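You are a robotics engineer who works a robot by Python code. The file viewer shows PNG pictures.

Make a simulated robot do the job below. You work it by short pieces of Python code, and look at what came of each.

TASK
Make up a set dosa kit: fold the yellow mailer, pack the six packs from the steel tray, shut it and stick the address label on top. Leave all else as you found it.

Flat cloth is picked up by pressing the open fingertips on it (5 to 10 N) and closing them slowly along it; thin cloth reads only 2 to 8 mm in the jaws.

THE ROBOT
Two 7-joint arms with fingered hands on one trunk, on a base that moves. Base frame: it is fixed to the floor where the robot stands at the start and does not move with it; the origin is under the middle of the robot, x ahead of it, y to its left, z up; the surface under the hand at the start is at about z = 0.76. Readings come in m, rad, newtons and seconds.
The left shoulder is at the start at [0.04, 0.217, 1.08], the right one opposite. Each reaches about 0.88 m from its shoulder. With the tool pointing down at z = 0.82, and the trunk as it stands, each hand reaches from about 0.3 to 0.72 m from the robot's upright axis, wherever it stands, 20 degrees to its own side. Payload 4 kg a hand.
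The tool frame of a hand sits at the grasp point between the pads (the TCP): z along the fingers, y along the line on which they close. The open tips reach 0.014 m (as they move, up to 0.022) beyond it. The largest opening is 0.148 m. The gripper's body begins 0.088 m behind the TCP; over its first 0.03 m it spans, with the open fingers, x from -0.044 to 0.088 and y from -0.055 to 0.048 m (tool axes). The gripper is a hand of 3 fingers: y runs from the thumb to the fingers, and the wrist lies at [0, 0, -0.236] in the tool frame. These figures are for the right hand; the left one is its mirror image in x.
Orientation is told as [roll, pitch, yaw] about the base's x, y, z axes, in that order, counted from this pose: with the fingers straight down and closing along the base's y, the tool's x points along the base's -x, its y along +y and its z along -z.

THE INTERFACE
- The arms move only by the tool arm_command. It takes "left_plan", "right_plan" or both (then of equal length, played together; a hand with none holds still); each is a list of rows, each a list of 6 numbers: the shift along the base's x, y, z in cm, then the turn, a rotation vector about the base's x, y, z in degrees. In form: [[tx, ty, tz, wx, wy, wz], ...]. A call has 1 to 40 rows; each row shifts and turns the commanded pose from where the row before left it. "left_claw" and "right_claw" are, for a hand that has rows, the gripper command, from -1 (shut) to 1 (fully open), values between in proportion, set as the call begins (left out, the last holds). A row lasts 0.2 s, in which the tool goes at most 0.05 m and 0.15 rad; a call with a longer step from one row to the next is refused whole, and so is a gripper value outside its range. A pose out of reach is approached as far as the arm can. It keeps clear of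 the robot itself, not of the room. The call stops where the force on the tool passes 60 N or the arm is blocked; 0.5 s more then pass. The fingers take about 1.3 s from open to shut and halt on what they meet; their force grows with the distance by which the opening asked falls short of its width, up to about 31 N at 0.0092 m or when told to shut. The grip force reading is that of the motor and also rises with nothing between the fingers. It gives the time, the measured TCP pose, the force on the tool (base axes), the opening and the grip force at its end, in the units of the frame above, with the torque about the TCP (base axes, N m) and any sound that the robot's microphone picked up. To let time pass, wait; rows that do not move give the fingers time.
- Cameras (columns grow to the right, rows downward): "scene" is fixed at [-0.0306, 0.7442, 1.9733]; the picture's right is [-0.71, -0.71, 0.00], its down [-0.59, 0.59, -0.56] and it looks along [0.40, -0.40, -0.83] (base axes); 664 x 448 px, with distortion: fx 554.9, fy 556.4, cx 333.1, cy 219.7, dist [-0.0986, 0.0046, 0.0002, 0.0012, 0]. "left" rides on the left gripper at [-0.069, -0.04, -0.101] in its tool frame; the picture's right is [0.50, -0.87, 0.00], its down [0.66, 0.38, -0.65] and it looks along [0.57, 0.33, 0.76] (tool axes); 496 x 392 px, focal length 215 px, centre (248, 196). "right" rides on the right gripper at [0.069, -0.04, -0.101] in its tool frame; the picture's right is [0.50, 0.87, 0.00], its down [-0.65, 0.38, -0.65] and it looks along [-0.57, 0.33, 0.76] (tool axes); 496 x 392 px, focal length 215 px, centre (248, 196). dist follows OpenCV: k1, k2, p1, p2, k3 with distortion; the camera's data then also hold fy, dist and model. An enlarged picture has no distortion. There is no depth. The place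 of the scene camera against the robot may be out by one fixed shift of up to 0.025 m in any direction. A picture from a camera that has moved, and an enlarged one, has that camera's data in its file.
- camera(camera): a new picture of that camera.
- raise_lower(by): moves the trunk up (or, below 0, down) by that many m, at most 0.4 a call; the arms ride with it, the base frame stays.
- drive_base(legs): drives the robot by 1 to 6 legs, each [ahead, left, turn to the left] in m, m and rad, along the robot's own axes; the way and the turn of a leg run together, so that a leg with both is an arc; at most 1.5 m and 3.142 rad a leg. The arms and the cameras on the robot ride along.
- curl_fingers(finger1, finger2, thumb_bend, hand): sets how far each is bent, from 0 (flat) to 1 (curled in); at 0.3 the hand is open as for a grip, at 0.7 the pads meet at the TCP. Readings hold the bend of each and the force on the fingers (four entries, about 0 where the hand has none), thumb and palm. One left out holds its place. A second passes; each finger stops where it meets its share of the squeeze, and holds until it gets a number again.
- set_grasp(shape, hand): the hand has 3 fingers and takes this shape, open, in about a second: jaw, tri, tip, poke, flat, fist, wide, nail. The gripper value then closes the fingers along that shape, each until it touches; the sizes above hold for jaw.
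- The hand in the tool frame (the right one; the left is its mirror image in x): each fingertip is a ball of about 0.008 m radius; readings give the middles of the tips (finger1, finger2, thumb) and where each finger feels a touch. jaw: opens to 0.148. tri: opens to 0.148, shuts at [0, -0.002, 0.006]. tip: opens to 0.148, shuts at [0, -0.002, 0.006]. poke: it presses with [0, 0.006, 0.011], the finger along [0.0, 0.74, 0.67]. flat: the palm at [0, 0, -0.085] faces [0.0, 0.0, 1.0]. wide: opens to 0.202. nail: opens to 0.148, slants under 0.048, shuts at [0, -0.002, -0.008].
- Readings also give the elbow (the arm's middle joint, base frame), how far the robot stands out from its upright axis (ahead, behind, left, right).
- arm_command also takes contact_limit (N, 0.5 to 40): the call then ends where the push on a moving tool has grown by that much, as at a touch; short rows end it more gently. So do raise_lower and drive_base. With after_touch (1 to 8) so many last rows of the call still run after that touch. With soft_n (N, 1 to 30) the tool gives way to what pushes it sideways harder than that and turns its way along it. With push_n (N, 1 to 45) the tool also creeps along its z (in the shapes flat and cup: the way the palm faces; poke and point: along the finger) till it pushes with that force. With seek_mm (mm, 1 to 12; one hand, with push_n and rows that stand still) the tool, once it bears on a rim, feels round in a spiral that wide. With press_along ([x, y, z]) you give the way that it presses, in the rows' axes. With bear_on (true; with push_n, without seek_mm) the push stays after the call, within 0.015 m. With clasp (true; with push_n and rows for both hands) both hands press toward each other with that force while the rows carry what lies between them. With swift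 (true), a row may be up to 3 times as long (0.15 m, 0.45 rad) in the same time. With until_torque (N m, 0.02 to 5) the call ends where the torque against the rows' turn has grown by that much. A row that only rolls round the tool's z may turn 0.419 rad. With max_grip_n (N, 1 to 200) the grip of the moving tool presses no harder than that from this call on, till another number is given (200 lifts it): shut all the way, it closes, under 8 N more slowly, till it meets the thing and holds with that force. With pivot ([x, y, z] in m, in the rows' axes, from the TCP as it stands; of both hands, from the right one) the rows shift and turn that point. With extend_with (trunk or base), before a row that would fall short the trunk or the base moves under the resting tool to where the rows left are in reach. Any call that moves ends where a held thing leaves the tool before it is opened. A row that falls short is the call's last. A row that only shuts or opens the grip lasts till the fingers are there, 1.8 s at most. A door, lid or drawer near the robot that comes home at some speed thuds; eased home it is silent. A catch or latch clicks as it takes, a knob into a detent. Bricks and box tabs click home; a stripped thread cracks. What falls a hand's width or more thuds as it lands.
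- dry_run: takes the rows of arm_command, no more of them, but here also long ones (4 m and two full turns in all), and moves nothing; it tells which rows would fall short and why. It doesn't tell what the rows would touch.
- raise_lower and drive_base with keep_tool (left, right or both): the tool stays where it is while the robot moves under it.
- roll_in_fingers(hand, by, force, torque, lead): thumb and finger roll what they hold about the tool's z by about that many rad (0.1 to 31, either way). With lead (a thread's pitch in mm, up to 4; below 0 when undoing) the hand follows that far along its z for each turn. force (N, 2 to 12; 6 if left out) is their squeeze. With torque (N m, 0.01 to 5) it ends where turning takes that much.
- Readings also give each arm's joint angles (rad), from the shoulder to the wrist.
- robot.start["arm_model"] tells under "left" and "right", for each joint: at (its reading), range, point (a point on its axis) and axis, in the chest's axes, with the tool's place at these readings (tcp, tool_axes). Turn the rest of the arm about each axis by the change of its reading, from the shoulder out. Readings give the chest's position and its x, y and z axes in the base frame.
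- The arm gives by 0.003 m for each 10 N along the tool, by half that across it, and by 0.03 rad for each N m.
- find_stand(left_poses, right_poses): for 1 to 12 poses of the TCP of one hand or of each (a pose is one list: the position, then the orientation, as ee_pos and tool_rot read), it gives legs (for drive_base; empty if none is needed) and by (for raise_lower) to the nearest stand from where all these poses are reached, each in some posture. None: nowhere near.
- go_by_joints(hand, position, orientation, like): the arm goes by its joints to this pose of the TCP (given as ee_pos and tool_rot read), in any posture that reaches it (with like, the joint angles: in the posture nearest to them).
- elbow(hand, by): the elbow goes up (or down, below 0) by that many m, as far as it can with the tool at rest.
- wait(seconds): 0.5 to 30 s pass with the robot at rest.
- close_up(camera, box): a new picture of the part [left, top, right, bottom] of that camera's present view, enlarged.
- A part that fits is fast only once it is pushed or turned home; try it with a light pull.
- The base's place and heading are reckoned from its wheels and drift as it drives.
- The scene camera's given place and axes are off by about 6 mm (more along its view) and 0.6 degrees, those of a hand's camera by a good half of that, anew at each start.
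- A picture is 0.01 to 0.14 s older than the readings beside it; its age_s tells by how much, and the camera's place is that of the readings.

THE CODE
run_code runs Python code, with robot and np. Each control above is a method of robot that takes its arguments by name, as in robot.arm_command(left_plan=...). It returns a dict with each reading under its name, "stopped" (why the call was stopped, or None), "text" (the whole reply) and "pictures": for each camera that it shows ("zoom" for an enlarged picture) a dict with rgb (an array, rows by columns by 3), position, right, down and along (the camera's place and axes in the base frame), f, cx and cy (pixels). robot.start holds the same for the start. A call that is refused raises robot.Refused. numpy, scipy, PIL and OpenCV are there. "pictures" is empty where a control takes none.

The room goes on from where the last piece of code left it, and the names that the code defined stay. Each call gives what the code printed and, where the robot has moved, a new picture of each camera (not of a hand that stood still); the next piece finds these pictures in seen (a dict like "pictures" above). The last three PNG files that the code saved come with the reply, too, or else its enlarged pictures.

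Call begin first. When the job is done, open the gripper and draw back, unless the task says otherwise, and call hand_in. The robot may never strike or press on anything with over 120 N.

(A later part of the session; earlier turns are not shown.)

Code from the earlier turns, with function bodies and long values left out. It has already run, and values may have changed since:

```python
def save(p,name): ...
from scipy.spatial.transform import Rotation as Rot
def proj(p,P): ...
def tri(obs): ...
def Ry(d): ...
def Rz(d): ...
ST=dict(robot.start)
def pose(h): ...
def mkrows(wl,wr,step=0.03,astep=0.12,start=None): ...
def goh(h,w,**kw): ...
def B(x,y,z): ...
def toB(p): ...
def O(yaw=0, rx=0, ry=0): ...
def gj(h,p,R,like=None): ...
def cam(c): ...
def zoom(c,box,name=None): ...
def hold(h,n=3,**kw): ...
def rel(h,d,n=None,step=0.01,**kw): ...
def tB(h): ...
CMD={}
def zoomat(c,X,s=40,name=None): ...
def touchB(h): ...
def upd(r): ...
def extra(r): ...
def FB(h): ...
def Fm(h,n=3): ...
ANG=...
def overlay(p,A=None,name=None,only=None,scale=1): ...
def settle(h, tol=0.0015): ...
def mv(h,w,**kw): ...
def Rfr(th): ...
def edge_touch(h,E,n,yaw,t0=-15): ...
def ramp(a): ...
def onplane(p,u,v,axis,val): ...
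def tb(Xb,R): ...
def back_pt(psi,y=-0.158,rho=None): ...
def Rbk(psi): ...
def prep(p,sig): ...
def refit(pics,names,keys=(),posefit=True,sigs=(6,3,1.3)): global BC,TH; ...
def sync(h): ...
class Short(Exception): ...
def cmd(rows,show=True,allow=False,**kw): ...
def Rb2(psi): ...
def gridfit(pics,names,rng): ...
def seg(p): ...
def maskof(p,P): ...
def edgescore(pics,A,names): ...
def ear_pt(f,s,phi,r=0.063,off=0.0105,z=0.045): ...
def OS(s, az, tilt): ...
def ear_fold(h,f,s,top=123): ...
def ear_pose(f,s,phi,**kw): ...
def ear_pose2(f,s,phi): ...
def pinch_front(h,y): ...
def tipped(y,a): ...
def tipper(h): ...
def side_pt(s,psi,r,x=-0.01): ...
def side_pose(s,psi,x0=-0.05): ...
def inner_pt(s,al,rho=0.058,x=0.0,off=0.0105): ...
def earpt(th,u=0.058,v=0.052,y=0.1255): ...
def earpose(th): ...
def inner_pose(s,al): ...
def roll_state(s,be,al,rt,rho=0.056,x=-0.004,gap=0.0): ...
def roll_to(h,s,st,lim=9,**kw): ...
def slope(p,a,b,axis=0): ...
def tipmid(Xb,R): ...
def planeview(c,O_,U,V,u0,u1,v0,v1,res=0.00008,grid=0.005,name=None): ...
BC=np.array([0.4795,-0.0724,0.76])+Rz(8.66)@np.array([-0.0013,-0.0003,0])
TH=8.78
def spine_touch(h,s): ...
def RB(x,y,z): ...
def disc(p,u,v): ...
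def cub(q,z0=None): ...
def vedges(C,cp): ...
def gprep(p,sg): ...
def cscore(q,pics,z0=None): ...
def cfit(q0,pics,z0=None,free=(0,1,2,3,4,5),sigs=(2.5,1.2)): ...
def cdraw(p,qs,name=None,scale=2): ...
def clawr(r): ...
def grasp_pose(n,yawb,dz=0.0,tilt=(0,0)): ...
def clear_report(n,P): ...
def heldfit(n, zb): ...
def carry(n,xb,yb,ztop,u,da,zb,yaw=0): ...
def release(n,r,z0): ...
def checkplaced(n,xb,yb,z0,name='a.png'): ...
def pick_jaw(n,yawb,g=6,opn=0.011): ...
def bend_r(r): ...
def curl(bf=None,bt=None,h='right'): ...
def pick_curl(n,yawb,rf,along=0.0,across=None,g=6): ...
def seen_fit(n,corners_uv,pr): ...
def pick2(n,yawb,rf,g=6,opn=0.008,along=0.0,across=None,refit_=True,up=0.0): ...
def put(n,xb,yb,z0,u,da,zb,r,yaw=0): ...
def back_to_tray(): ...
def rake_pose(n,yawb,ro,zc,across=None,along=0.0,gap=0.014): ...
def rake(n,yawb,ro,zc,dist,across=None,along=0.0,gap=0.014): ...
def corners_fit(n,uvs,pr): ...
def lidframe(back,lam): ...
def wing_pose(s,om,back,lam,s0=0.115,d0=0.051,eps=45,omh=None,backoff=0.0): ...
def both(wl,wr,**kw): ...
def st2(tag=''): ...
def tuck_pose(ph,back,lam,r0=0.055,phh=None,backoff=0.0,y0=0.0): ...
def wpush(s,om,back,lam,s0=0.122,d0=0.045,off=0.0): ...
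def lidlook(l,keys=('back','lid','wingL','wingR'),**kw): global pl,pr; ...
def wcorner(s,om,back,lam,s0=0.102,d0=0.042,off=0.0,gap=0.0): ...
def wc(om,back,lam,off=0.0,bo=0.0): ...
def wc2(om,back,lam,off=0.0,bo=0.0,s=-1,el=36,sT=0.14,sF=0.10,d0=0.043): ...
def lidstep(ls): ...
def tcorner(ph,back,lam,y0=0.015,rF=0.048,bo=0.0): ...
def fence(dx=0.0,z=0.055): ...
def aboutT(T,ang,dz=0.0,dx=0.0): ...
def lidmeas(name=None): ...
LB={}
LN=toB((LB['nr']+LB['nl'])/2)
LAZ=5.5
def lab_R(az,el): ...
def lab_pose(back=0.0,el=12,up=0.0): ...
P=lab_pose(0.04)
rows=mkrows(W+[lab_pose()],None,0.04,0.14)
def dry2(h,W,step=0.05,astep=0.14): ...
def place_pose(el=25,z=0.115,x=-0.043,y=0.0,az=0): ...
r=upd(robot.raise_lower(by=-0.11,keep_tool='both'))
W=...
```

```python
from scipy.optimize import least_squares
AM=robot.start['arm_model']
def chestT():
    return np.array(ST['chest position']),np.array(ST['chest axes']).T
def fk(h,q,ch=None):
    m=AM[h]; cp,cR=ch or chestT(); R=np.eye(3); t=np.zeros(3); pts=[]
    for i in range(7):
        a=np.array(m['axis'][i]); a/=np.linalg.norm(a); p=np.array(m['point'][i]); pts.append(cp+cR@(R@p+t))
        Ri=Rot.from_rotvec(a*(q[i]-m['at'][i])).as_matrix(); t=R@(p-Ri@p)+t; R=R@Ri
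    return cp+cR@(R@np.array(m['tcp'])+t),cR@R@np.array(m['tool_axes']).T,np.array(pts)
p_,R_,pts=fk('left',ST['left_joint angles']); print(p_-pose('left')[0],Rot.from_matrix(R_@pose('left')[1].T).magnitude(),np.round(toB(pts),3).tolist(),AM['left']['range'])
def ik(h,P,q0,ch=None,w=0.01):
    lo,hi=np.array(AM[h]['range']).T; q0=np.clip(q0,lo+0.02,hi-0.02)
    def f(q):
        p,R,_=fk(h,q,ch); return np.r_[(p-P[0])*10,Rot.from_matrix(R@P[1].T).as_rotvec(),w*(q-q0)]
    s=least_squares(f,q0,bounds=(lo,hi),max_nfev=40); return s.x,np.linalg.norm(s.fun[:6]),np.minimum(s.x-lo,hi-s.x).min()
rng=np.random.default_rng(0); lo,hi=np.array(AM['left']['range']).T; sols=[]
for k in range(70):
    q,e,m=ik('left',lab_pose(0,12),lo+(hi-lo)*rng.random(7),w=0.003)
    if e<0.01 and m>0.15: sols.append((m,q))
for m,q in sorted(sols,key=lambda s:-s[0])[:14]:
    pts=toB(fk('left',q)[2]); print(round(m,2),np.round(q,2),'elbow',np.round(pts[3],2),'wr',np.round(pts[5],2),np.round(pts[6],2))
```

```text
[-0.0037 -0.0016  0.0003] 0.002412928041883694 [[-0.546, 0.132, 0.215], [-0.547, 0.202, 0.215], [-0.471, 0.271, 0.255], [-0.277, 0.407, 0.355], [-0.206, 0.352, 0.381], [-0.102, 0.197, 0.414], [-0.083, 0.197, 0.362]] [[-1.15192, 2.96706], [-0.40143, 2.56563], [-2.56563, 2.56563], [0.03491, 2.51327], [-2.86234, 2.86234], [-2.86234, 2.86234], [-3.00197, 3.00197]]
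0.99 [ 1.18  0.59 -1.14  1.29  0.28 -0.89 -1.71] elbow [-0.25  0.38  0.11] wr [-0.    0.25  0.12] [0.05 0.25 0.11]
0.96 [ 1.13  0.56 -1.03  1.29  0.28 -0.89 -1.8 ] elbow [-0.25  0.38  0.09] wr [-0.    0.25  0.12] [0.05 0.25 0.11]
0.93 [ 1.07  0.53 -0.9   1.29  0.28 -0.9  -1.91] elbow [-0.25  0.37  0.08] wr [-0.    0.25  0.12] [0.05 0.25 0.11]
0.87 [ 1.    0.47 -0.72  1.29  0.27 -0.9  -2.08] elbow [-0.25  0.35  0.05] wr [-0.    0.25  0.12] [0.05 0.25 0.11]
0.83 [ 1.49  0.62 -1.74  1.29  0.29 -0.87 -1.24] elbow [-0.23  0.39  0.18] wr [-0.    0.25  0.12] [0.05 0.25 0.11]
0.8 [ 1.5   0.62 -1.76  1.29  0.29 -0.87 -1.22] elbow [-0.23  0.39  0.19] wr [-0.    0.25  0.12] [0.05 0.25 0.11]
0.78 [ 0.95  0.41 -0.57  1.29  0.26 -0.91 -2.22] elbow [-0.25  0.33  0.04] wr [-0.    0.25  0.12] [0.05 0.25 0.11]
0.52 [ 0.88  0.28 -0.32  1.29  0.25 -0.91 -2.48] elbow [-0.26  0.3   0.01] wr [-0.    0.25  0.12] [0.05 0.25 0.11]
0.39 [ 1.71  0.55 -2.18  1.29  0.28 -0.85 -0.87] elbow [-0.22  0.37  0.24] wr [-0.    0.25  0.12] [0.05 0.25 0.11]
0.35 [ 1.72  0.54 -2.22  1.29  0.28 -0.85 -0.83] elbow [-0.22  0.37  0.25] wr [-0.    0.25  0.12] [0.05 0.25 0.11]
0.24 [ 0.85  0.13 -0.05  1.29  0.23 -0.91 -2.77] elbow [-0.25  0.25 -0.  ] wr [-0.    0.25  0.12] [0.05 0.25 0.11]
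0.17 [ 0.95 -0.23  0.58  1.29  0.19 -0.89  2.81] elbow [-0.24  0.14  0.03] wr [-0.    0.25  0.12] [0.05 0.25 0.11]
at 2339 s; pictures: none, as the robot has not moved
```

```python
def lab_pose(back=0.0,el=12,up=0.0,az=LAZ,depth=0.011):
    R=lab_R(az,el); d=np.array([np.cos(np.radians(LAZ)),np.sin(np.radians(LAZ)),0]); da=np.array([np.cos(np.radians(az)),np.sin(np.radians(az)),0])
    return (B(*(LN+d*depth-da*back+[0,0,up]))-R@np.array([0,-0.002,0.006]),R)
for az,el in[(5.5,12),(15,15),(22,15),(28,15),(15,22),(22,20),(-5,15)]:
    q=np.array(ST['left_joint angles']); out=[]
    for P in[(B(0.10,0.22,0.17),O(150,0,-35)),(B(0.14,0.245,0.15),O(110+az,0,-55)),lab_pose(0.06,el+10,0.04,az),lab_pose(0.04,el,0,az),lab_pose(0,el,0,az),lab_pose(0.08,el+8,0.06,az),place_pose(z=0.15,az=az-5.5),place_pose(az=az-5.5)]:
        q,e,m=ik('left',P,q); out.append((round(q[4],2),round(m,2),round(e,3)))
    print(az,el,[tuple(map(float,o)) for o in out[3:]],np.round(toB(fk('left',q)[2][3]),2))
```

```text
5.5 12 [(-2.86, 0.0, 0.228), (-2.86, 0.0, 0.178), (-2.86, 0.0, 0.061), (-2.79, 0.08, 0.0), (-2.86, 0.0, 0.0)] [-0.25  0.18  0.43]
15 15 [(-2.86, 0.0, 0.117), (-2.86, 0.0, 0.067), (-2.78, 0.0, 0.0), (-2.56, 0.28, 0.0), (-2.64, 0.23, 0.0)] [-0.27  0.12  0.44]
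22 15 [(-2.86, 0.0, 0.058), (-2.86, 0.0, 0.012), (-2.68, 0.01, 0.0), (-2.46, 0.24, 0.0), (-2.52, 0.19, 0.0)] [-0.27  0.11  0.44]
28 15 [(-2.86, 0.0, 0.002), (-2.81, 0.04, 0.0), (-2.63, 0.09, 0.0), (-2.43, 0.22, 0.0), (-2.49, 0.18, 0.0)] [-0.26  0.1   0.42]
15 22 [(-2.86, 0.0, 0.006), (-2.76, 0.03, 0.0), (-2.52, 0.03, 0.0), (-2.54, 0.26, 0.0), (-2.62, 0.22, 0.0)] [-0.28  0.12  0.45]
22 20 [(-2.86, 0.0, 0.0), (-2.77, 0.09, 0.0), (-2.56, 0.11, 0.0), (-2.49, 0.25, 0.0), (-2.55, 0.21, 0.0)] [-0.27  0.11  0.43]
-5 15 [(-2.86, 0.0, 0.056), (-2.86, 0.0, 0.021), (-2.84, 0.03, 0.0), (-2.86, 0.0, 0.02), (-2.86, 0.0, 0.07)] [-0.29  0.16  0.47]
at 2339 s; pictures: none, as the robot has not moved
```

```python
AZ=12; FREE=(B(-0.02,0.22,0.27),lab_R(AZ,25))
q=np.array([1.5,0.62,-1.76,1.29,0.29,-0.87,-1.22]); q,e,m=ik('left',lab_pose(0,12,0,AZ),q); qp=q.copy()
for nm,P in[('pre',lab_pose(0.04,12,0,AZ)),('up',lab_pose(0.08,18,0.06,AZ)),('free',FREE)]:
    q,e,m=ik('left',P,q); print(nm,np.round(q,2),round(m,2),round(e,3),np.round(toB(fk('left',q)[2][3]),2))
qfree=q.copy(); q=qp
for nm,P in[('up',lab_pose(0.08,18,0.06,AZ)),('mid',place_pose(z=0.15,x=0.03,y=0.15,az=AZ-5.5)),('over',place_pose(z=0.15,az=AZ-5.5)),('place',place_pose(az=AZ-5.5)),('out',place_pose(x=-0.09,az=AZ-5.5))]:
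    q,e,m=ik('left',P,q); print(nm,np.round(q,2),round(m,2),round(e,3),np.round(toB(fk('left',q)[2][3]),2))
q0,e,m=ik('left',FREE,np.array(ST['left_joint angles'])); print('now family',np.round(q0,2),e,m)
for t in np.linspace(0,1,9):
    p,R,pts=fk('left',q0+(qfree-q0)*t); print(np.round(toB(p),2),np.round(toB(pts[3]),2))
```

```text
pre [ 1.47  0.64 -1.71  1.49  0.4  -1.22 -1.12] 0.86 0.0 [-0.24  0.4   0.18]
up [ 1.63  0.71 -1.68  1.7   0.74 -1.4  -1.21] 0.82 0.0 [-0.25  0.42  0.23]
free [ 2.18  0.79 -1.77  2.2   1.51 -1.87 -0.94] 0.31 0.0 [-0.32  0.44  0.37]
up [ 1.65  0.71 -1.71  1.7   0.74 -1.39 -1.2 ] 0.82 0.0 [-0.25  0.42  0.23]
mid [ 1.82  0.64 -1.76  2.15  1.17 -1.85 -0.85] 0.37 0.0 [-0.24  0.4   0.29]
over [ 2.03  0.13 -1.91  2.15  1.57 -2.12 -0.25] 0.36 0.0 [-0.21  0.22  0.37]
place [ 1.97  0.11 -1.97  2.16  1.51 -2.14 -0.17] 0.35 0.0 [-0.2   0.22  0.34]
out [ 2.08  0.02 -2.03  2.29  1.65 -2.18  0.06] 0.22 0.0 [-0.22  0.18  0.38]
now family [ 2.44  0.71 -2.12  2.2  -2.65  1.59  1.29] 0.0001152742794836698 0.2103578366254264
[-0.02  0.22  0.27] [-0.35  0.42  0.43]
[-0.07  0.13  0.2 ] [-0.34  0.42  0.42]
[-0.13  0.04  0.2 ] [-0.34  0.43  0.41]
[-0.17 -0.03  0.27] [-0.33  0.43  0.41]
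[-0.15 -0.05  0.36] [-0.33  0.43  0.4 ]
[-0.09 -0.01  0.41] [-0.32  0.43  0.39]
[-0.03  0.06  0.4 ] [-0.32  0.44  0.38]
[0.   0.15 0.34] [-0.32  0.44  0.38]
[-0.02  0.22  0.27] [-0.32  0.44  0.37]
at 2339 s; pictures: none, as the robot has not moved
```

```python
mv('right',(B(-0.15,-0.33,0.2),O(0)))
mv('left',[(B(-0.02,0.22,0.27),O(130,0,-40))])
try:
    r=gj('left',FREE[0],FREE[1],like=qfree); CMD.clear()
except robot.Refused as e: print('refused',e)
```

```text
t=2348.6 stop=None
 l B=[-0.0198  0.2191  0.2694] rpy=[-65.1  -0.1 101.8] F=[-0.3 -0.5  0. ] T=[0.01, 0.0, -0.03] w=0.0318 gf=0.0 ff=[0.2, 0.1, 0.0, 0.0, 0.0, 0.0]
[2.185, 0.787, -1.768, 2.208, 1.52, -1.878, -0.927] [0.1285, 0.3264, 1.1333]
at 2349 s; pictures: scene, right, left
```

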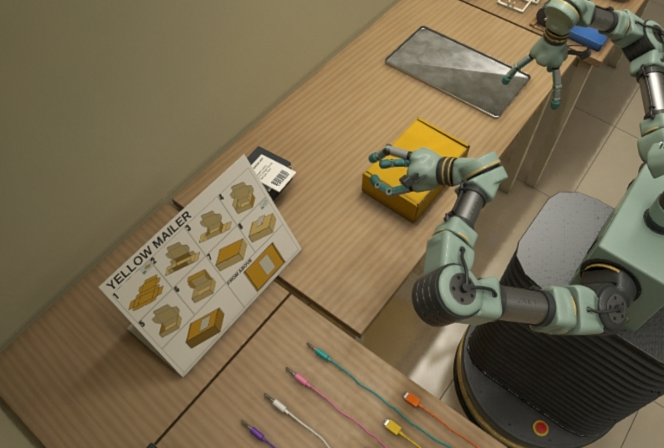

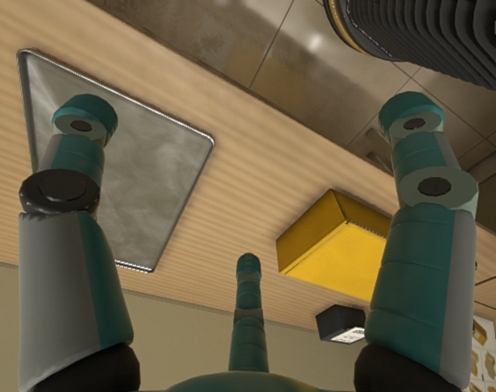

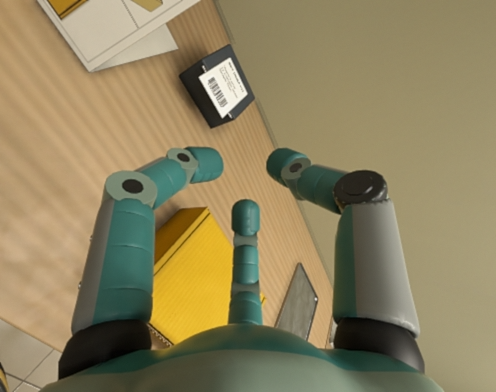

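```python
h='left'
mv(h,[lab_pose(0.10,20,0.09,AZ),lab_pose(0.06,16,0.05,AZ)],step=0.02); print(ST['left_joint angles'],toB(ST['left_elbow']))
Y1=zoomat('left',B(0.26,0.27,0.074),75,'a.png')
mv(h,[lab_pose(0.045,12,0.0,AZ)],step=0.01); print(ST['left_joint angles'],toB(ST['left_elbow']),tB(h).tolist())
Y2=zoomat('left',B(0.25,0.27,0.074),90,'b.png')
for Y in(Y1,Y2): print([np.round(proj(Y,LB[k])).tolist() for k in('nr','nl','fr')])
```

```text
[1.669, 0.679, -1.801, 1.63, 0.661, -1.319, -1.141] [-0.2457  0.413   0.2381]
[1.539, 0.644, -1.82, 1.536, 0.426, -1.264, -1.025] [-0.2389  0.4037  0.1988] [[0.1788, 0.2806, 0.0608], [0.1885, 0.2406, 0.0609], [0.1914, 0.2621, 0.0964]]
[[266.0, 358.0], [110.0, 120.0], [361.0, 187.0]]
[[286.0, 342.0], [152.0, 95.0], [323.0, 185.0]]
at 2358 s; pictures: scene, left, a.png, b.png
```

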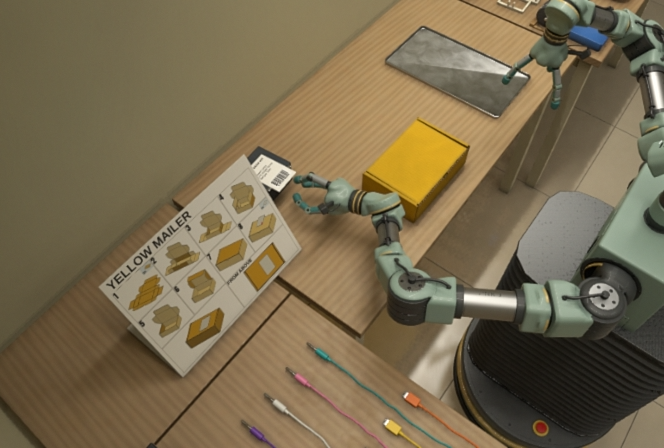

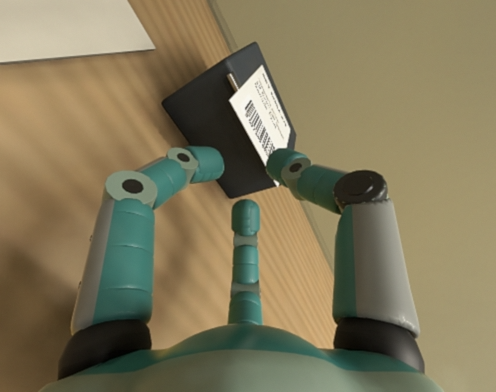

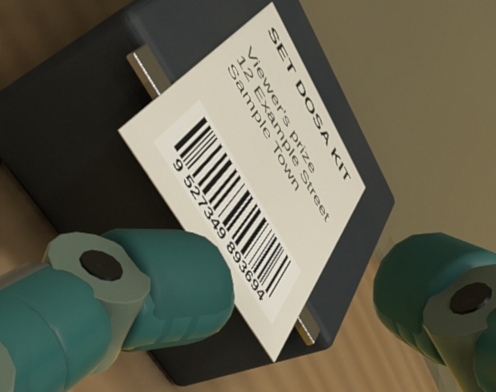

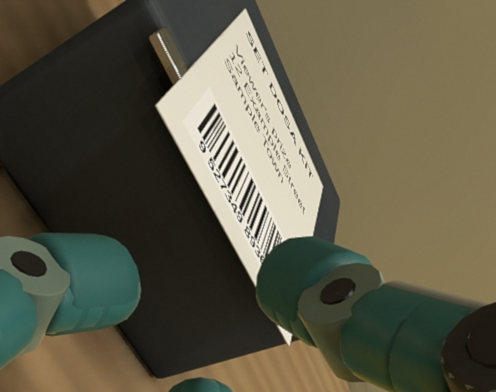

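```python
for k,(a,b) in {'nl':[(117,131),(155,106)],'nr':[(274,362),(290,345)],'fl':[(272,1),(245,8)],'fr':[(365,188),(323,187)]}.items():
    X,e=tri([(Y1,*a),(Y2,*b)]); print(k,np.round(toB(X),4),np.round(toB(X)-toB(LB[k]),4),np.round(e,1).tolist()); LB[k]=X
LN=toB((LB['nr']+LB['nl'])/2); d=toB(LB['nl'])-toB(LB['nr']); print(LN,np.degrees(np.arctan2(-d[0],d[1])),np.linalg.norm(d),np.linalg.norm(LB['nl']-LB['fl']),np.linalg.norm(LB['nr']-LB['fr']))
mv(h,lab_pose(0.022,12,0.0,AZ),left_claw=clawr(0.021),step=0.006); print(tB(h).tolist())
goh(h,lab_pose(0.0,12,0.0,AZ),step=0.002,contact_limit=2,show=False); settle(h); print(tB(h).tolist(),ST['left_finger forces'])
zoomat('left',B(*LN),80,'a.png'); zoom('scene',[250,150,330,220],'b.png');
```

```text
nl [0.2202 0.3052 0.073 ] [ 0.0024 -0.0027 -0.0017] [[-0.5, -1.1], [0.5, 1.0]]
nr [0.2284 0.2279 0.0739] [ 0.0036 -0.0035 -0.0009] [[-0.0, -0.8], [0.2, 0.7]]
fl [0.3386 0.3183 0.0729] [ 0.0141  0.003  -0.0077] [[-0.3, -0.8], [0.3, 0.7]]
fr [0.3455 0.24   0.0733] [ 0.0076 -0.0027 -0.002 ] [[-0.0, -0.5], [0.2, 0.3]]
[0.2243 0.2666 0.0734] 6.0261409112566335 0.0777293644622943 0.11912077352852622 0.11768764439387558
[[0.2069, 0.2809, 0.06], [0.2148, 0.2458, 0.0595], [0.2179, 0.2652, 0.0902]]
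[[0.2274, 0.2836, 0.0595], [0.235, 0.2485, 0.0592], [0.2381, 0.2681, 0.0898]] [0.0, 0.1, 0.0, 0.0, 0.0, 0.0]
at 2365 s; pictures: scene, left, a.png, b.png
```

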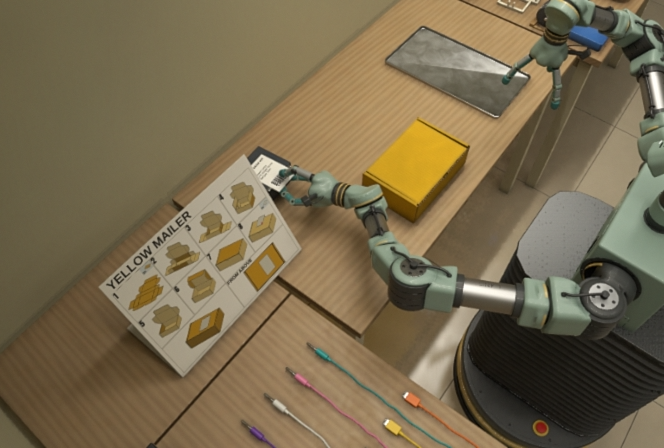

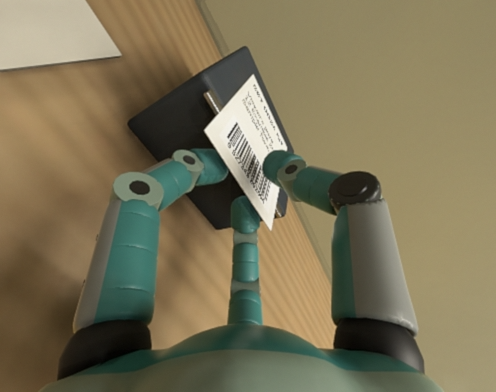

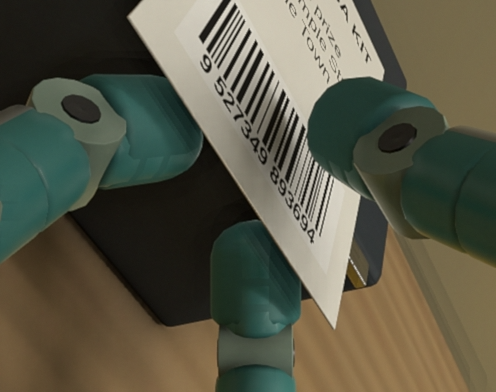

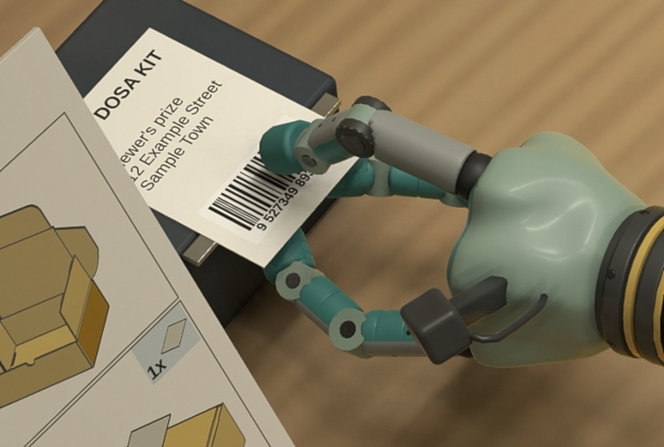

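```python
goh(h,lab_pose(0.0,12,0.0,AZ,0.0138),step=0.001,contact_limit=2,show=False)
hold(h,8,left_claw=-1,max_grip_n=10,show=False); print(tB(h).tolist(),ST['left_finger forces'],ST['left_grip_width'],np.round(Fm(h),1))
zoom('scene',[250,150,330,220],'a.png')
dl=np.array([np.cos(np.radians(6)),np.sin(np.radians(6)),0])
for k in range(4):
    r=rel(h,-dl*0.004+[0,0,0.001],step=0.001,contact_limit=6,show=False,allow=True); print(np.round(FB(h),1),ST['left_finger forces'][4],ST['left_grip_width'],r['stopped'])
    if r['stopped']: break
zoom('scene',[250,150,330,220],'b.png');
```

```text
[[0.2357, 0.2716, 0.069], [0.2374, 0.2611, 0.0683], [0.2386, 0.2678, 0.0815]] [0.0, 0.0, 0.0, 0.1, 8.8, 0.2] 0.0019 [2.3 0.7 0.8]
[ 7.5  1.8 -0.4] 7.3 0.0018 None
[-0.2 -0.3  0.1] 9.0 0.0017 None
[-0.3  0.8 -0.4] 8.8 0.0017 None
[0.1 0.6 0.2] 9.0 0.0017 None
at 2374 s; pictures: scene, left, a.png, b.png
```

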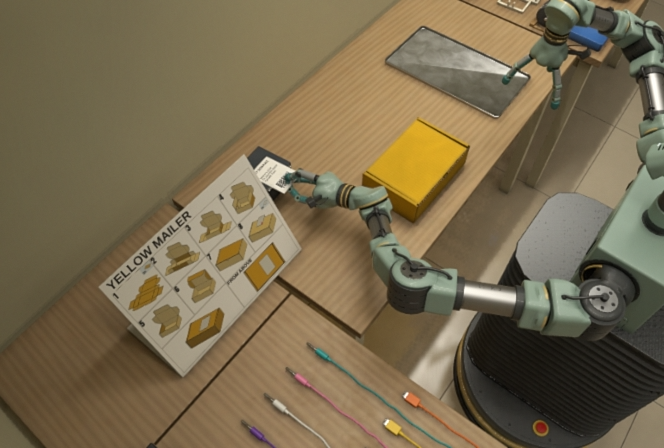

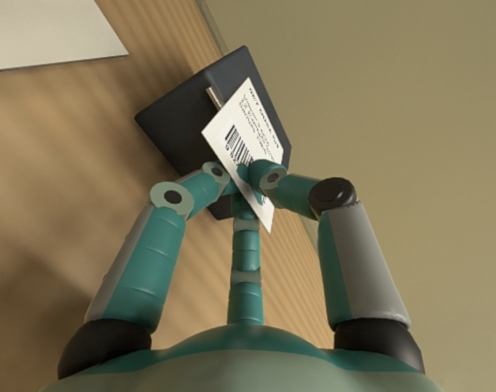

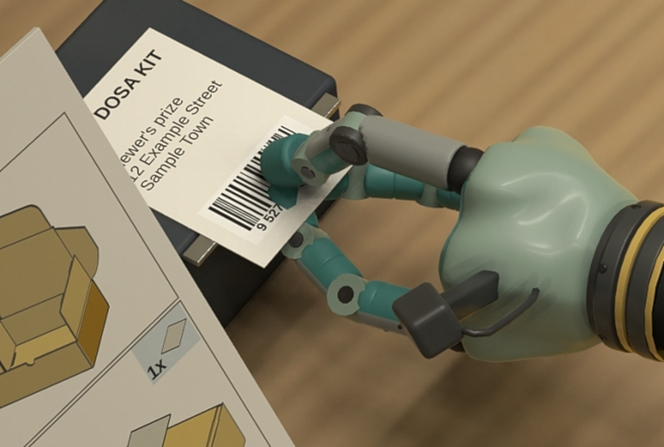

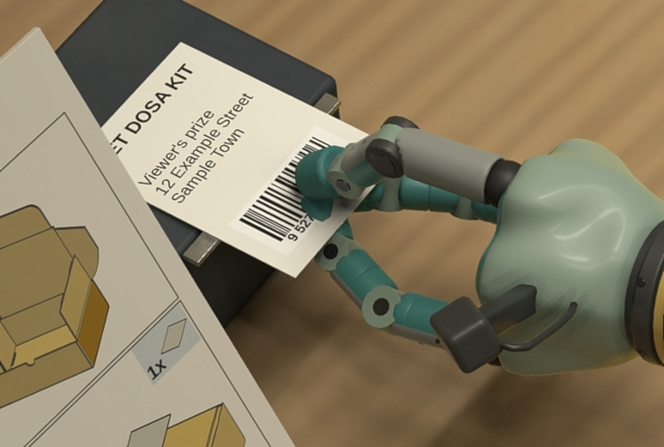

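```python
rel(h,[-0.02,-0.002,0.03],step=0.006,show=False)
rel(h,[-0.05,-0.01,0.04],step=0.012,show=False)
G1=cam('left'); save(G1,'a.png')
mv(h,[place_pose(el=15,z=0.16,x=0.05,y=0.15,az=AZ-6),place_pose(el=15,z=0.15,az=AZ-6)],step=0.015,astep=0.06); print(ST['left_finger forces'],ST['left_joint angles'],toB(ST['left_elbow']))
mv('right',(B(-0.02,-0.2,0.15),O(35,0,-10)))
zoom('scene',[365,105,475,215],'b.png');
```

```text
[0.0, 0.1, 0.0, 0.0, 8.6, 0.0] [1.925, 0.117, -1.911, 2.217, 1.576, -2.475, -0.002] [-0.1998  0.2199  0.3278]
at 2388 s; pictures: scene, right, left, a.png, b.png
```

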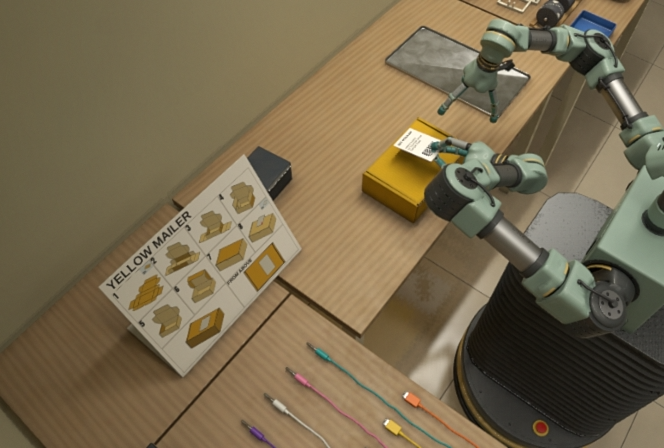

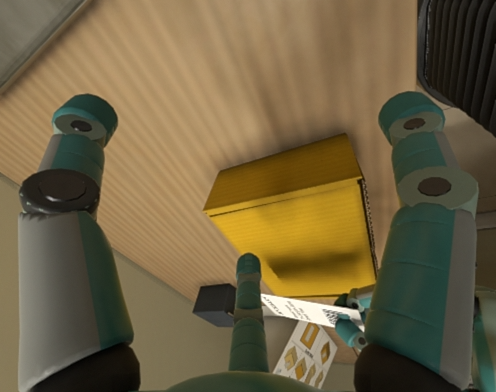

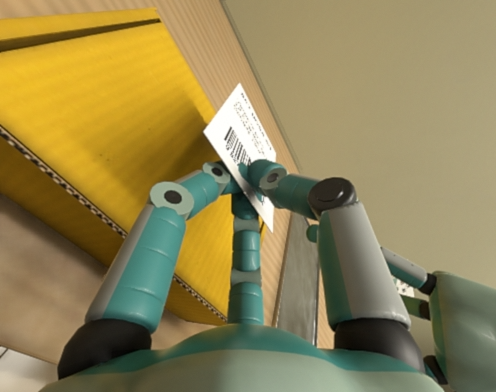

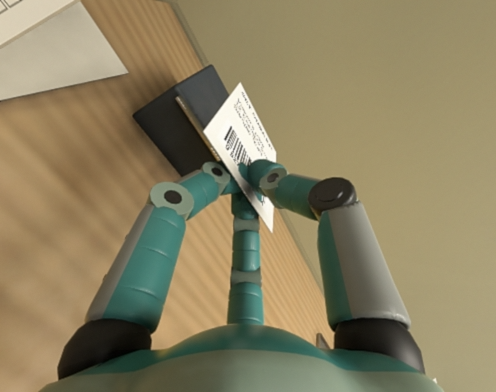

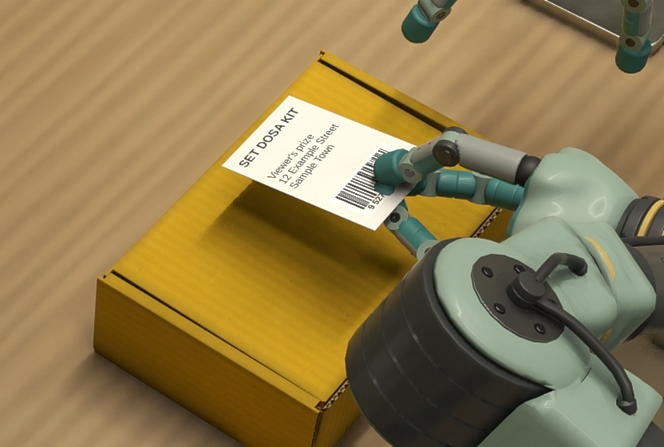

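```python
mv('right',(B(0.0,-0.16,0.19),O(55,25,0)))
pl,pr=cam('left'),cam('right'); ANG.update(back=91,lid=90.7)
refit([pl,pr],['back','lid','sideL','sideR','front'],keys=(),sigs=(4,2,1.3)); print(BC,TH)
overlay(pr,None,'c.png',scale=1.5,only=['side','front','lid','back'])
HL=zoom('left',[140,76,340,234],'a.png'); HR=zoomat('right',B(0.0,0,0.14),110,'b.png'); HS=zoom('scene',[365,105,475,215]); Pl=pose('left')
```

```text
refit shift mm [-1.6 -0.9] dth 0.50 {}
[ 0.4856 -0.0842  0.76  ] 6.098175444676957
at 2393 s; pictures: scene, right, c.png, a.png, b.png
```

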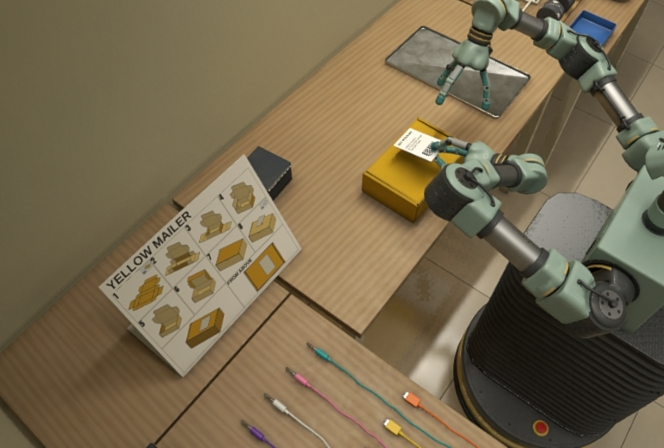

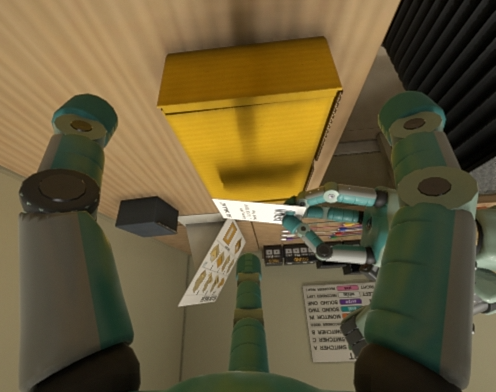

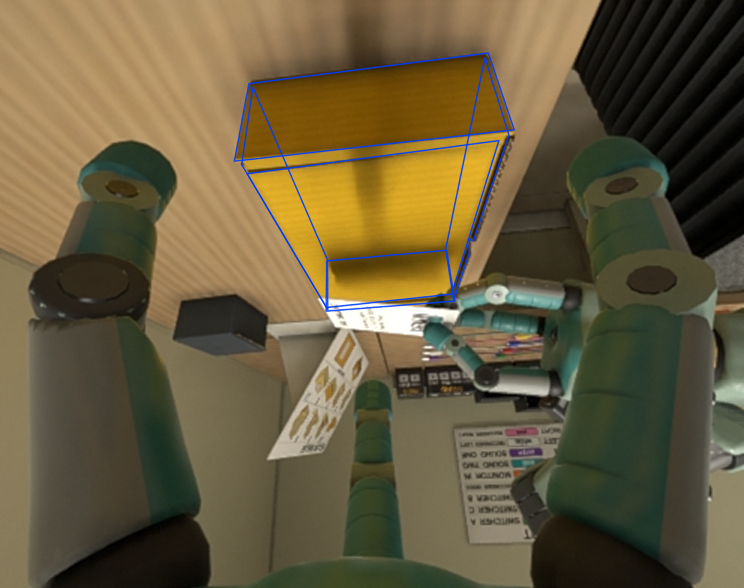

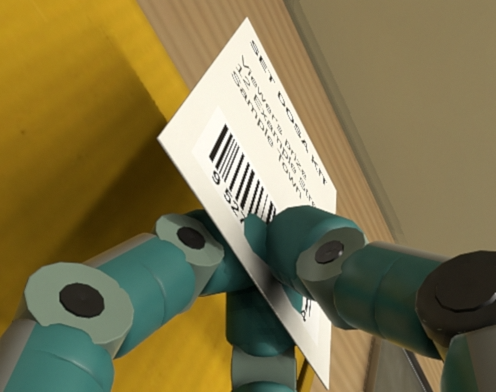

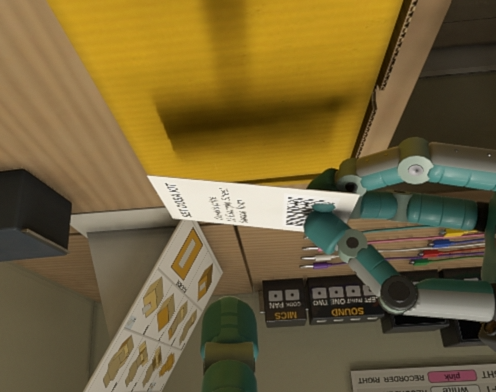

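```python
ob=[(HL,'nl',158,139),(HL,'fl',246,16),(HL,'fr',336,190),(HL,'nr',328,391),(HR,'fr',147,175),(HR,'fl',173,219),(HR,'nr',361,193)]
SG={'nl':(-1,1),'fl':(1,1),'fr':(1,-1),'nr':(-1,-1)}
def labcorn(x,k): return x[:3]+Rot.from_rotvec(x[3:6]).as_matrix()@np.array([SG[k][0]*x[6]/2,SG[k][1]*x[7]/2,0])
s=least_squares(lambda x:np.r_[np.concatenate([proj(p,B(*labcorn(x,k)))-[u,v] for p,k,u,v in ob]),(x[6]-0.117)*1000,(x[7]-0.0775)*1000],[0.0,0,0.14,0,0.1,0,0.117,0.0775]); x=s.x
print(np.round(x[:3],4),np.round(np.degrees(x[3:6]),1),np.round(x[6:],4),np.round(s.fun,1))
LL,LW=x[6:]; Rlab=Rz(TH)@Rot.from_rotvec(x[3:6]).as_matrix(); clab=B(*x[:3])
Rrel=Pl[1].T@Rlab; crel=Pl[1].T@(clab-Pl[0]); print(np.round(crel,4),np.round(Rrel,3)); print({k:np.round(labcorn(x,k),4).tolist() for k in SG}, tB('left').tolist())
```

```text
[-0.002   0.0047  0.1441] [-0.7 10.1  0. ] [0.1147 0.0757] [-0.2 -0.3  0.9 -0.7  0.2 -0.8  0.6  0.  -0.6 -1.1  0.6 -1.8  1.3 -0.9 -2.3 -1.8]
[ 0.001 -0.007  0.046] [[ 0.092 -0.996  0.007]
 [-0.082 -0.014 -0.997]
 [ 0.992  0.092 -0.083]]
{'nl': [-0.0585, 0.0425, 0.1537], 'fl': [0.0544, 0.0425, 0.1336], 'fr': [0.0546, -0.0332, 0.1345], 'nr': [-0.0584, -0.0331, 0.1546]} [[-0.044, 0.0068, 0.1455], [-0.0432, -0.0041, 0.1449], [-0.0412, 0.0021, 0.1569]]
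at 2393 s; pictures: none, as the robot has not moved
```

```python
XF=0.001+LL/2
def lab_place(th,zf,xf=None,y=0.0,yaw=0.0):
    Rl=Rz(TH)@Rz(yaw)@Ry(th); far=B(XF if xf is None else xf,y,zf); c=far-Rl[:,0]*LL/2
    R=Rl@Rrel.T; return (c-R@crel,R)
Rp=O(90,0,-12); RP=0.024
def presser(z,x=0.046,y=0.0): return (B(x,y,z)-Rp@np.array([0,RP/2,0.006]),Rp)
dry2('left',[lab_place(18,0.10),lab_place(18,0.080)]); dry2('right',[(B(0.06,-0.1,0.17),O(75,10,-8)),presser(0.13),presser(0.088)])
mv('left',[lab_place(18,0.10),lab_place(18,0.086)],step=0.008,astep=0.04); print(tB('left').tolist(),ST['left_joint angles'])
HL=zoom('left',[140,76,340,234],'a.png'); HR=zoomat('right',B(0.0,0,0.10),110,'b.png'); zoom('scene',[365,105,475,215],'c.png')
Pl=pose('left'); cs={k:Pl[0]+Pl[1]@(crel+Rrel@np.array([SG[k][0]*LL/2,SG[k][1]*LW/2,0])) for k in SG}
print({k:np.round(toB(c),4).tolist() for k,c in cs.items()}); print({k:(np.round(proj(HL,c)).tolist(),np.round(proj(HR,c)).tolist()) for k,c in cs.items()})
```

```text
2 every row is in reach
8 every row is in reach
[[-0.0374, 0.0031, 0.1118], [-0.0366, -0.0078, 0.111], [-0.0331, -0.0017, 0.1227]] [1.847, 0.136, -1.857, 2.155, 1.546, -2.368, -0.173]
{'nl': [-0.0508, 0.0386, 0.1225], 'fl': [0.0584, 0.0395, 0.0875], 'fr': [0.0589, -0.0362, 0.0872], 'nr': [-0.0503, -0.037, 0.1223]}
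{'nl': ([161.0, 140.0], [329.0, 246.0]), 'fl': ([249.0, 15.0], [170.0, 214.0]), 'fr': ([338.0, 189.0], [142.0, 156.0]), 'nr': ([332.0, 392.0], [341.0, 193.0])}
at 2398 s; pictures: scene, left, a.png, b.png, c.png
```

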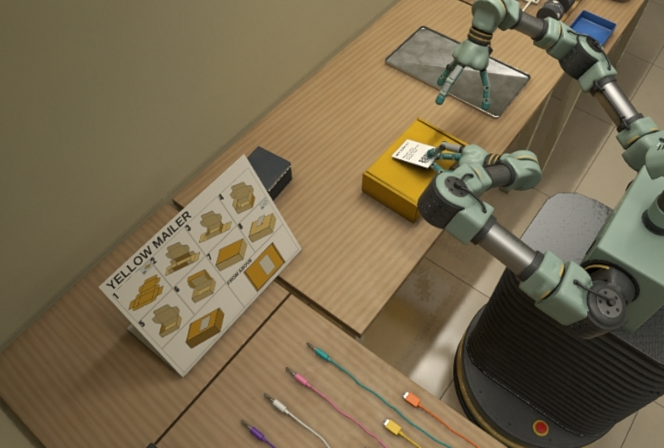

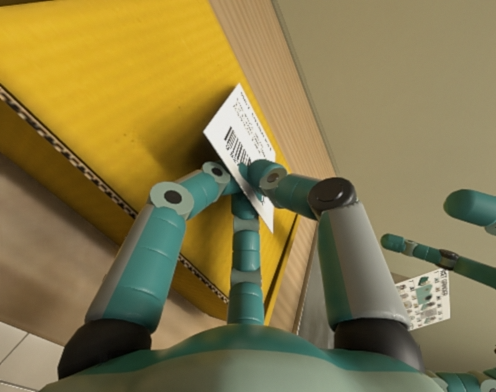

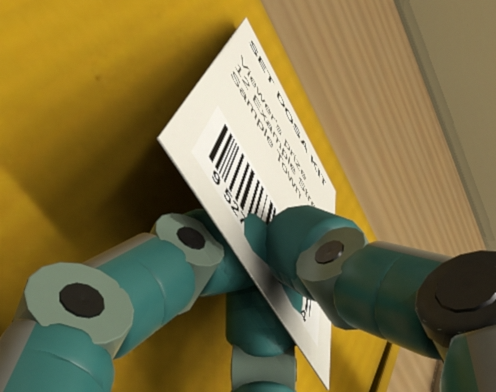

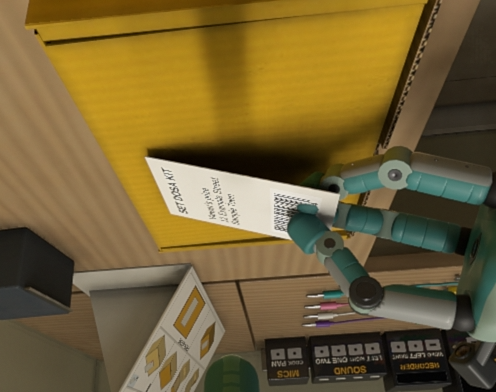

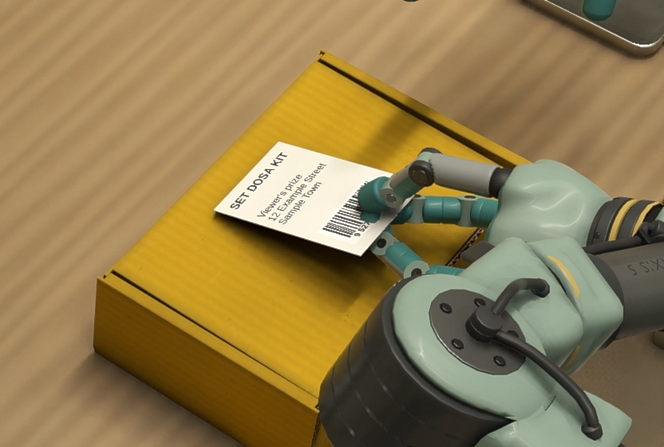

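```python
print(tB('left')); print(tB('right'))
for c in ['scene','left','right']:
    robot.camera(camera=c)
```

```text
[[-0.0374  0.0031  0.1118]
 [-0.0366 -0.0078  0.111 ]
 [-0.0331 -0.0017  0.1227]]
[[-0.0743 -0.1882  0.1705]
 [ 0.0075 -0.0825  0.219 ]
 [ 0.0675 -0.2001  0.1642]]
at 2398 s; pictures: none, as the robot has not moved
```

```python
r=goh('left',lab_place(18,0.0805),step=0.002,contact_limit=2)
print(tB('left'),FB('left'))
```

```text
t=2399.1 stop=None
 l B=[-0.0415 -0.0033  0.1099] rpy=[-67.6  -1.4  95.4] F=[ 0.3 -0.  -0.2] T=[0.0, 0.0, 0.0] w=0.0017 gf=9.6 ff=[0.1, 0.0, 0.1, 0.0, 8.4, 0.1]
[[-0.0379  0.0023  0.1057]
 [-0.0371 -0.0087  0.1049]
 [-0.0336 -0.0026  0.1166]] [ 0.2983 -0.0319 -0.2   ]
at 2399 s; pictures: scene, left
```

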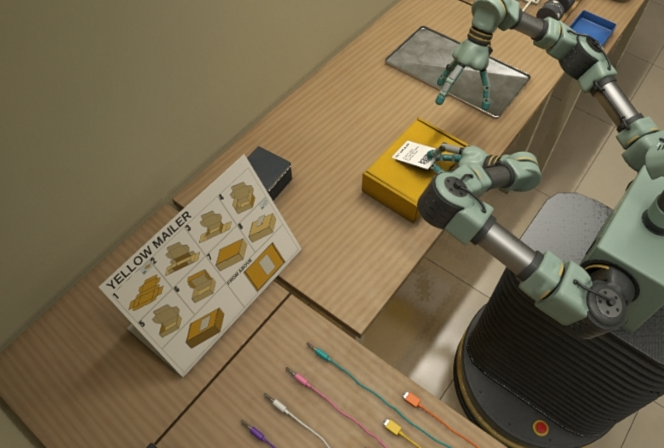

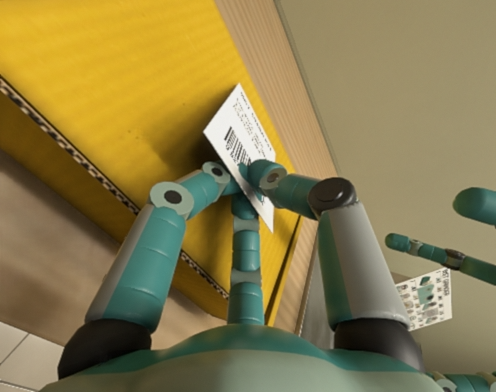

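```python
p=cam('right'); uv=proj(p,B(0.02,0,0.09)); print(uv)
z=zoom('right',[max(0,uv[0]-70),max(0,uv[1]-60),uv[0]+70,uv[1]+60],'r1.png')
z=zoom('scene',[365,105,475,215],'s1.png')
print(dry2('right',[(B(0.06,-0.1,0.17),O(75,10,-8)), presser(0.13), presser(0.088)]))
```

```text
[241.9677 177.3161]
8 every row is in reach
None
at 2399 s; pictures: scene, r1.png, s1.png
```

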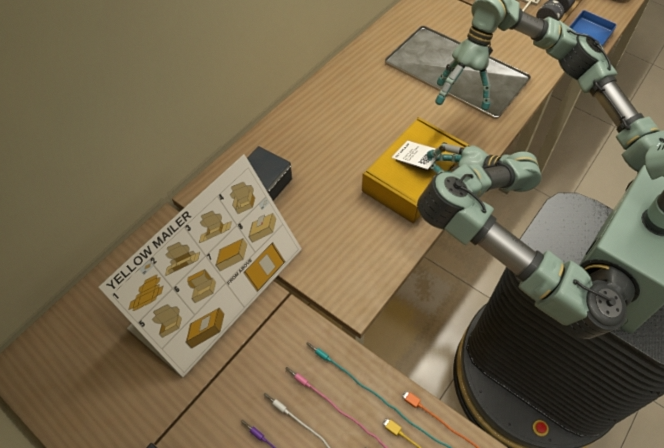

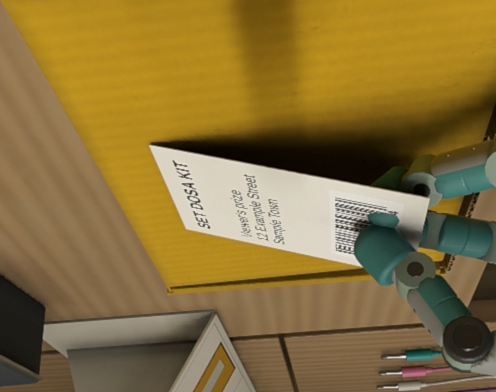

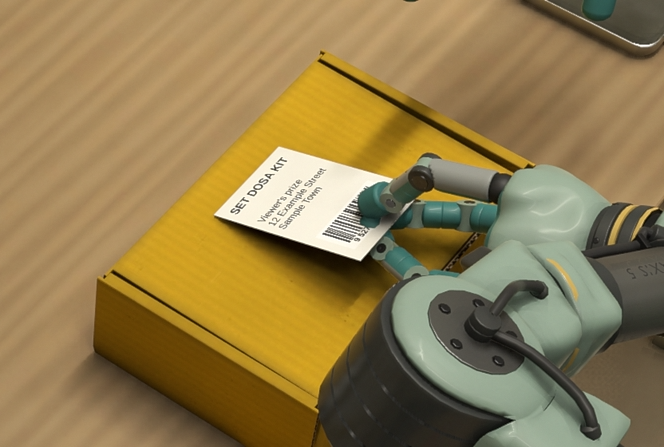

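```python
r=goh('right',[(B(0.06,-0.1,0.17),O(75,10,-8)), presser(0.13)],right_claw=clawr(RP),contact_limit=4,max_grip_n=15)
print(tB('right'),tB('left'))
z=zoom('scene',[365,105,475,215],'s1.png')
```

```text
t=2408.1 stop=None
 r B=[ 0.0581 -0.0015  0.1378] rpy=[-11.8   0.1  89.9] F=[-0.5  0.4  0.5] T=[-0.02, 0.03, -0.01] w=0.0320 gf=0.0 ff=[0.0, 0.1, 0.0, 0.0, 0.1, 0.1]
[[ 0.0479 -0.0213  0.1298]
 [ 0.0479  0.0195  0.1303]
 [ 0.0826 -0.0011  0.137 ]] [[-0.0393  0.004   0.1072]
 [-0.0386 -0.0069  0.1064]
 [-0.035  -0.0009  0.1181]]
at 2408 s; pictures: scene, right, s1.png
```

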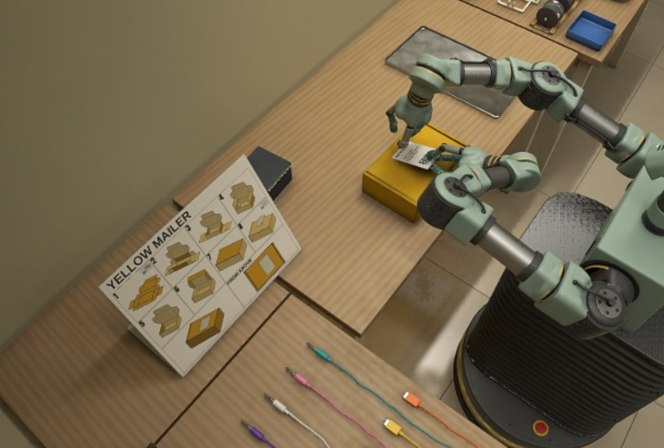

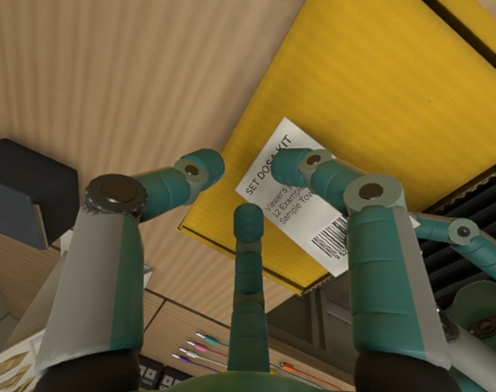

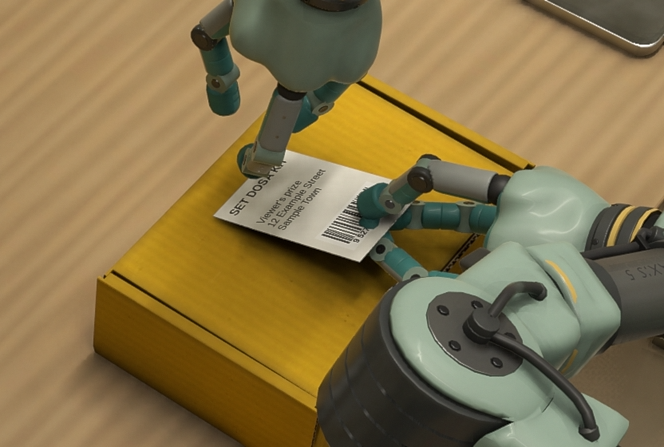

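```python
r=goh('right',presser(0.103),contact_limit=2,step=0.008)
print(tB('right'),tB('left'))
r=goh('right',presser(0.089),contact_limit=1.5,step=0.001)
print(tB('right'),touchB('right'),FB('right')); print(tB('left'),FB('left'))
z=zoom('scene',[365,105,475,215],'s1.png')
```

```text
t=2409.7 stop=None
 r B=[0.0559 0.0006 0.1106] rpy=[-11.8   0.1  89.8] F=[0.3 1.7 1.1] T=[-0.02, -0.04, -0.01] w=0.0320 gf=0.1 ff=[0.0, 0.1, 0.0, 0.0, 0.0, 0.0]
[[ 0.0457 -0.0192  0.1026]
 [ 0.0457  0.0216  0.1031]
 [ 0.0804  0.0009  0.1098]] [[-0.0393  0.004   0.1071]
 [-0.0386 -0.0069  0.1063]
 [-0.035  -0.0009  0.118 ]]
t=2412.7 stop=stopped in row 12 (right hand): the force on the tool changed by as much as was asked; the commanded pose now lies on the row's line, as far along as the tool got
 r B=[0.0579 0.0011 0.102 ] rpy=[-11.7   0.2  89.9] F=[0.8 0.  2.1] T=[-0.01, 0.0, 0.0] w=0.0307 gf=0.1 ff=[0.7, 0.9, 0.0, 0.0, 0.0, 0.0]
[[ 0.047  -0.0201  0.0933]
 [ 0.0473  0.0212  0.0935]
 [ 0.0824  0.0014  0.1011]] [array([ 0.0456, -0.0164,  0.0851]), array([0.0462, 0.0181, 0.0842]), None] [0.8061 0.0144 2.1   ]
[[-0.0395  0.0042  0.1071]
 [-0.0387 -0.0068  0.1063]
 [-0.0352 -0.0007  0.118 ]] [0.4615 0.5541 0.3   ]
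at 2413 s; pictures: scene, right, s1.png
```

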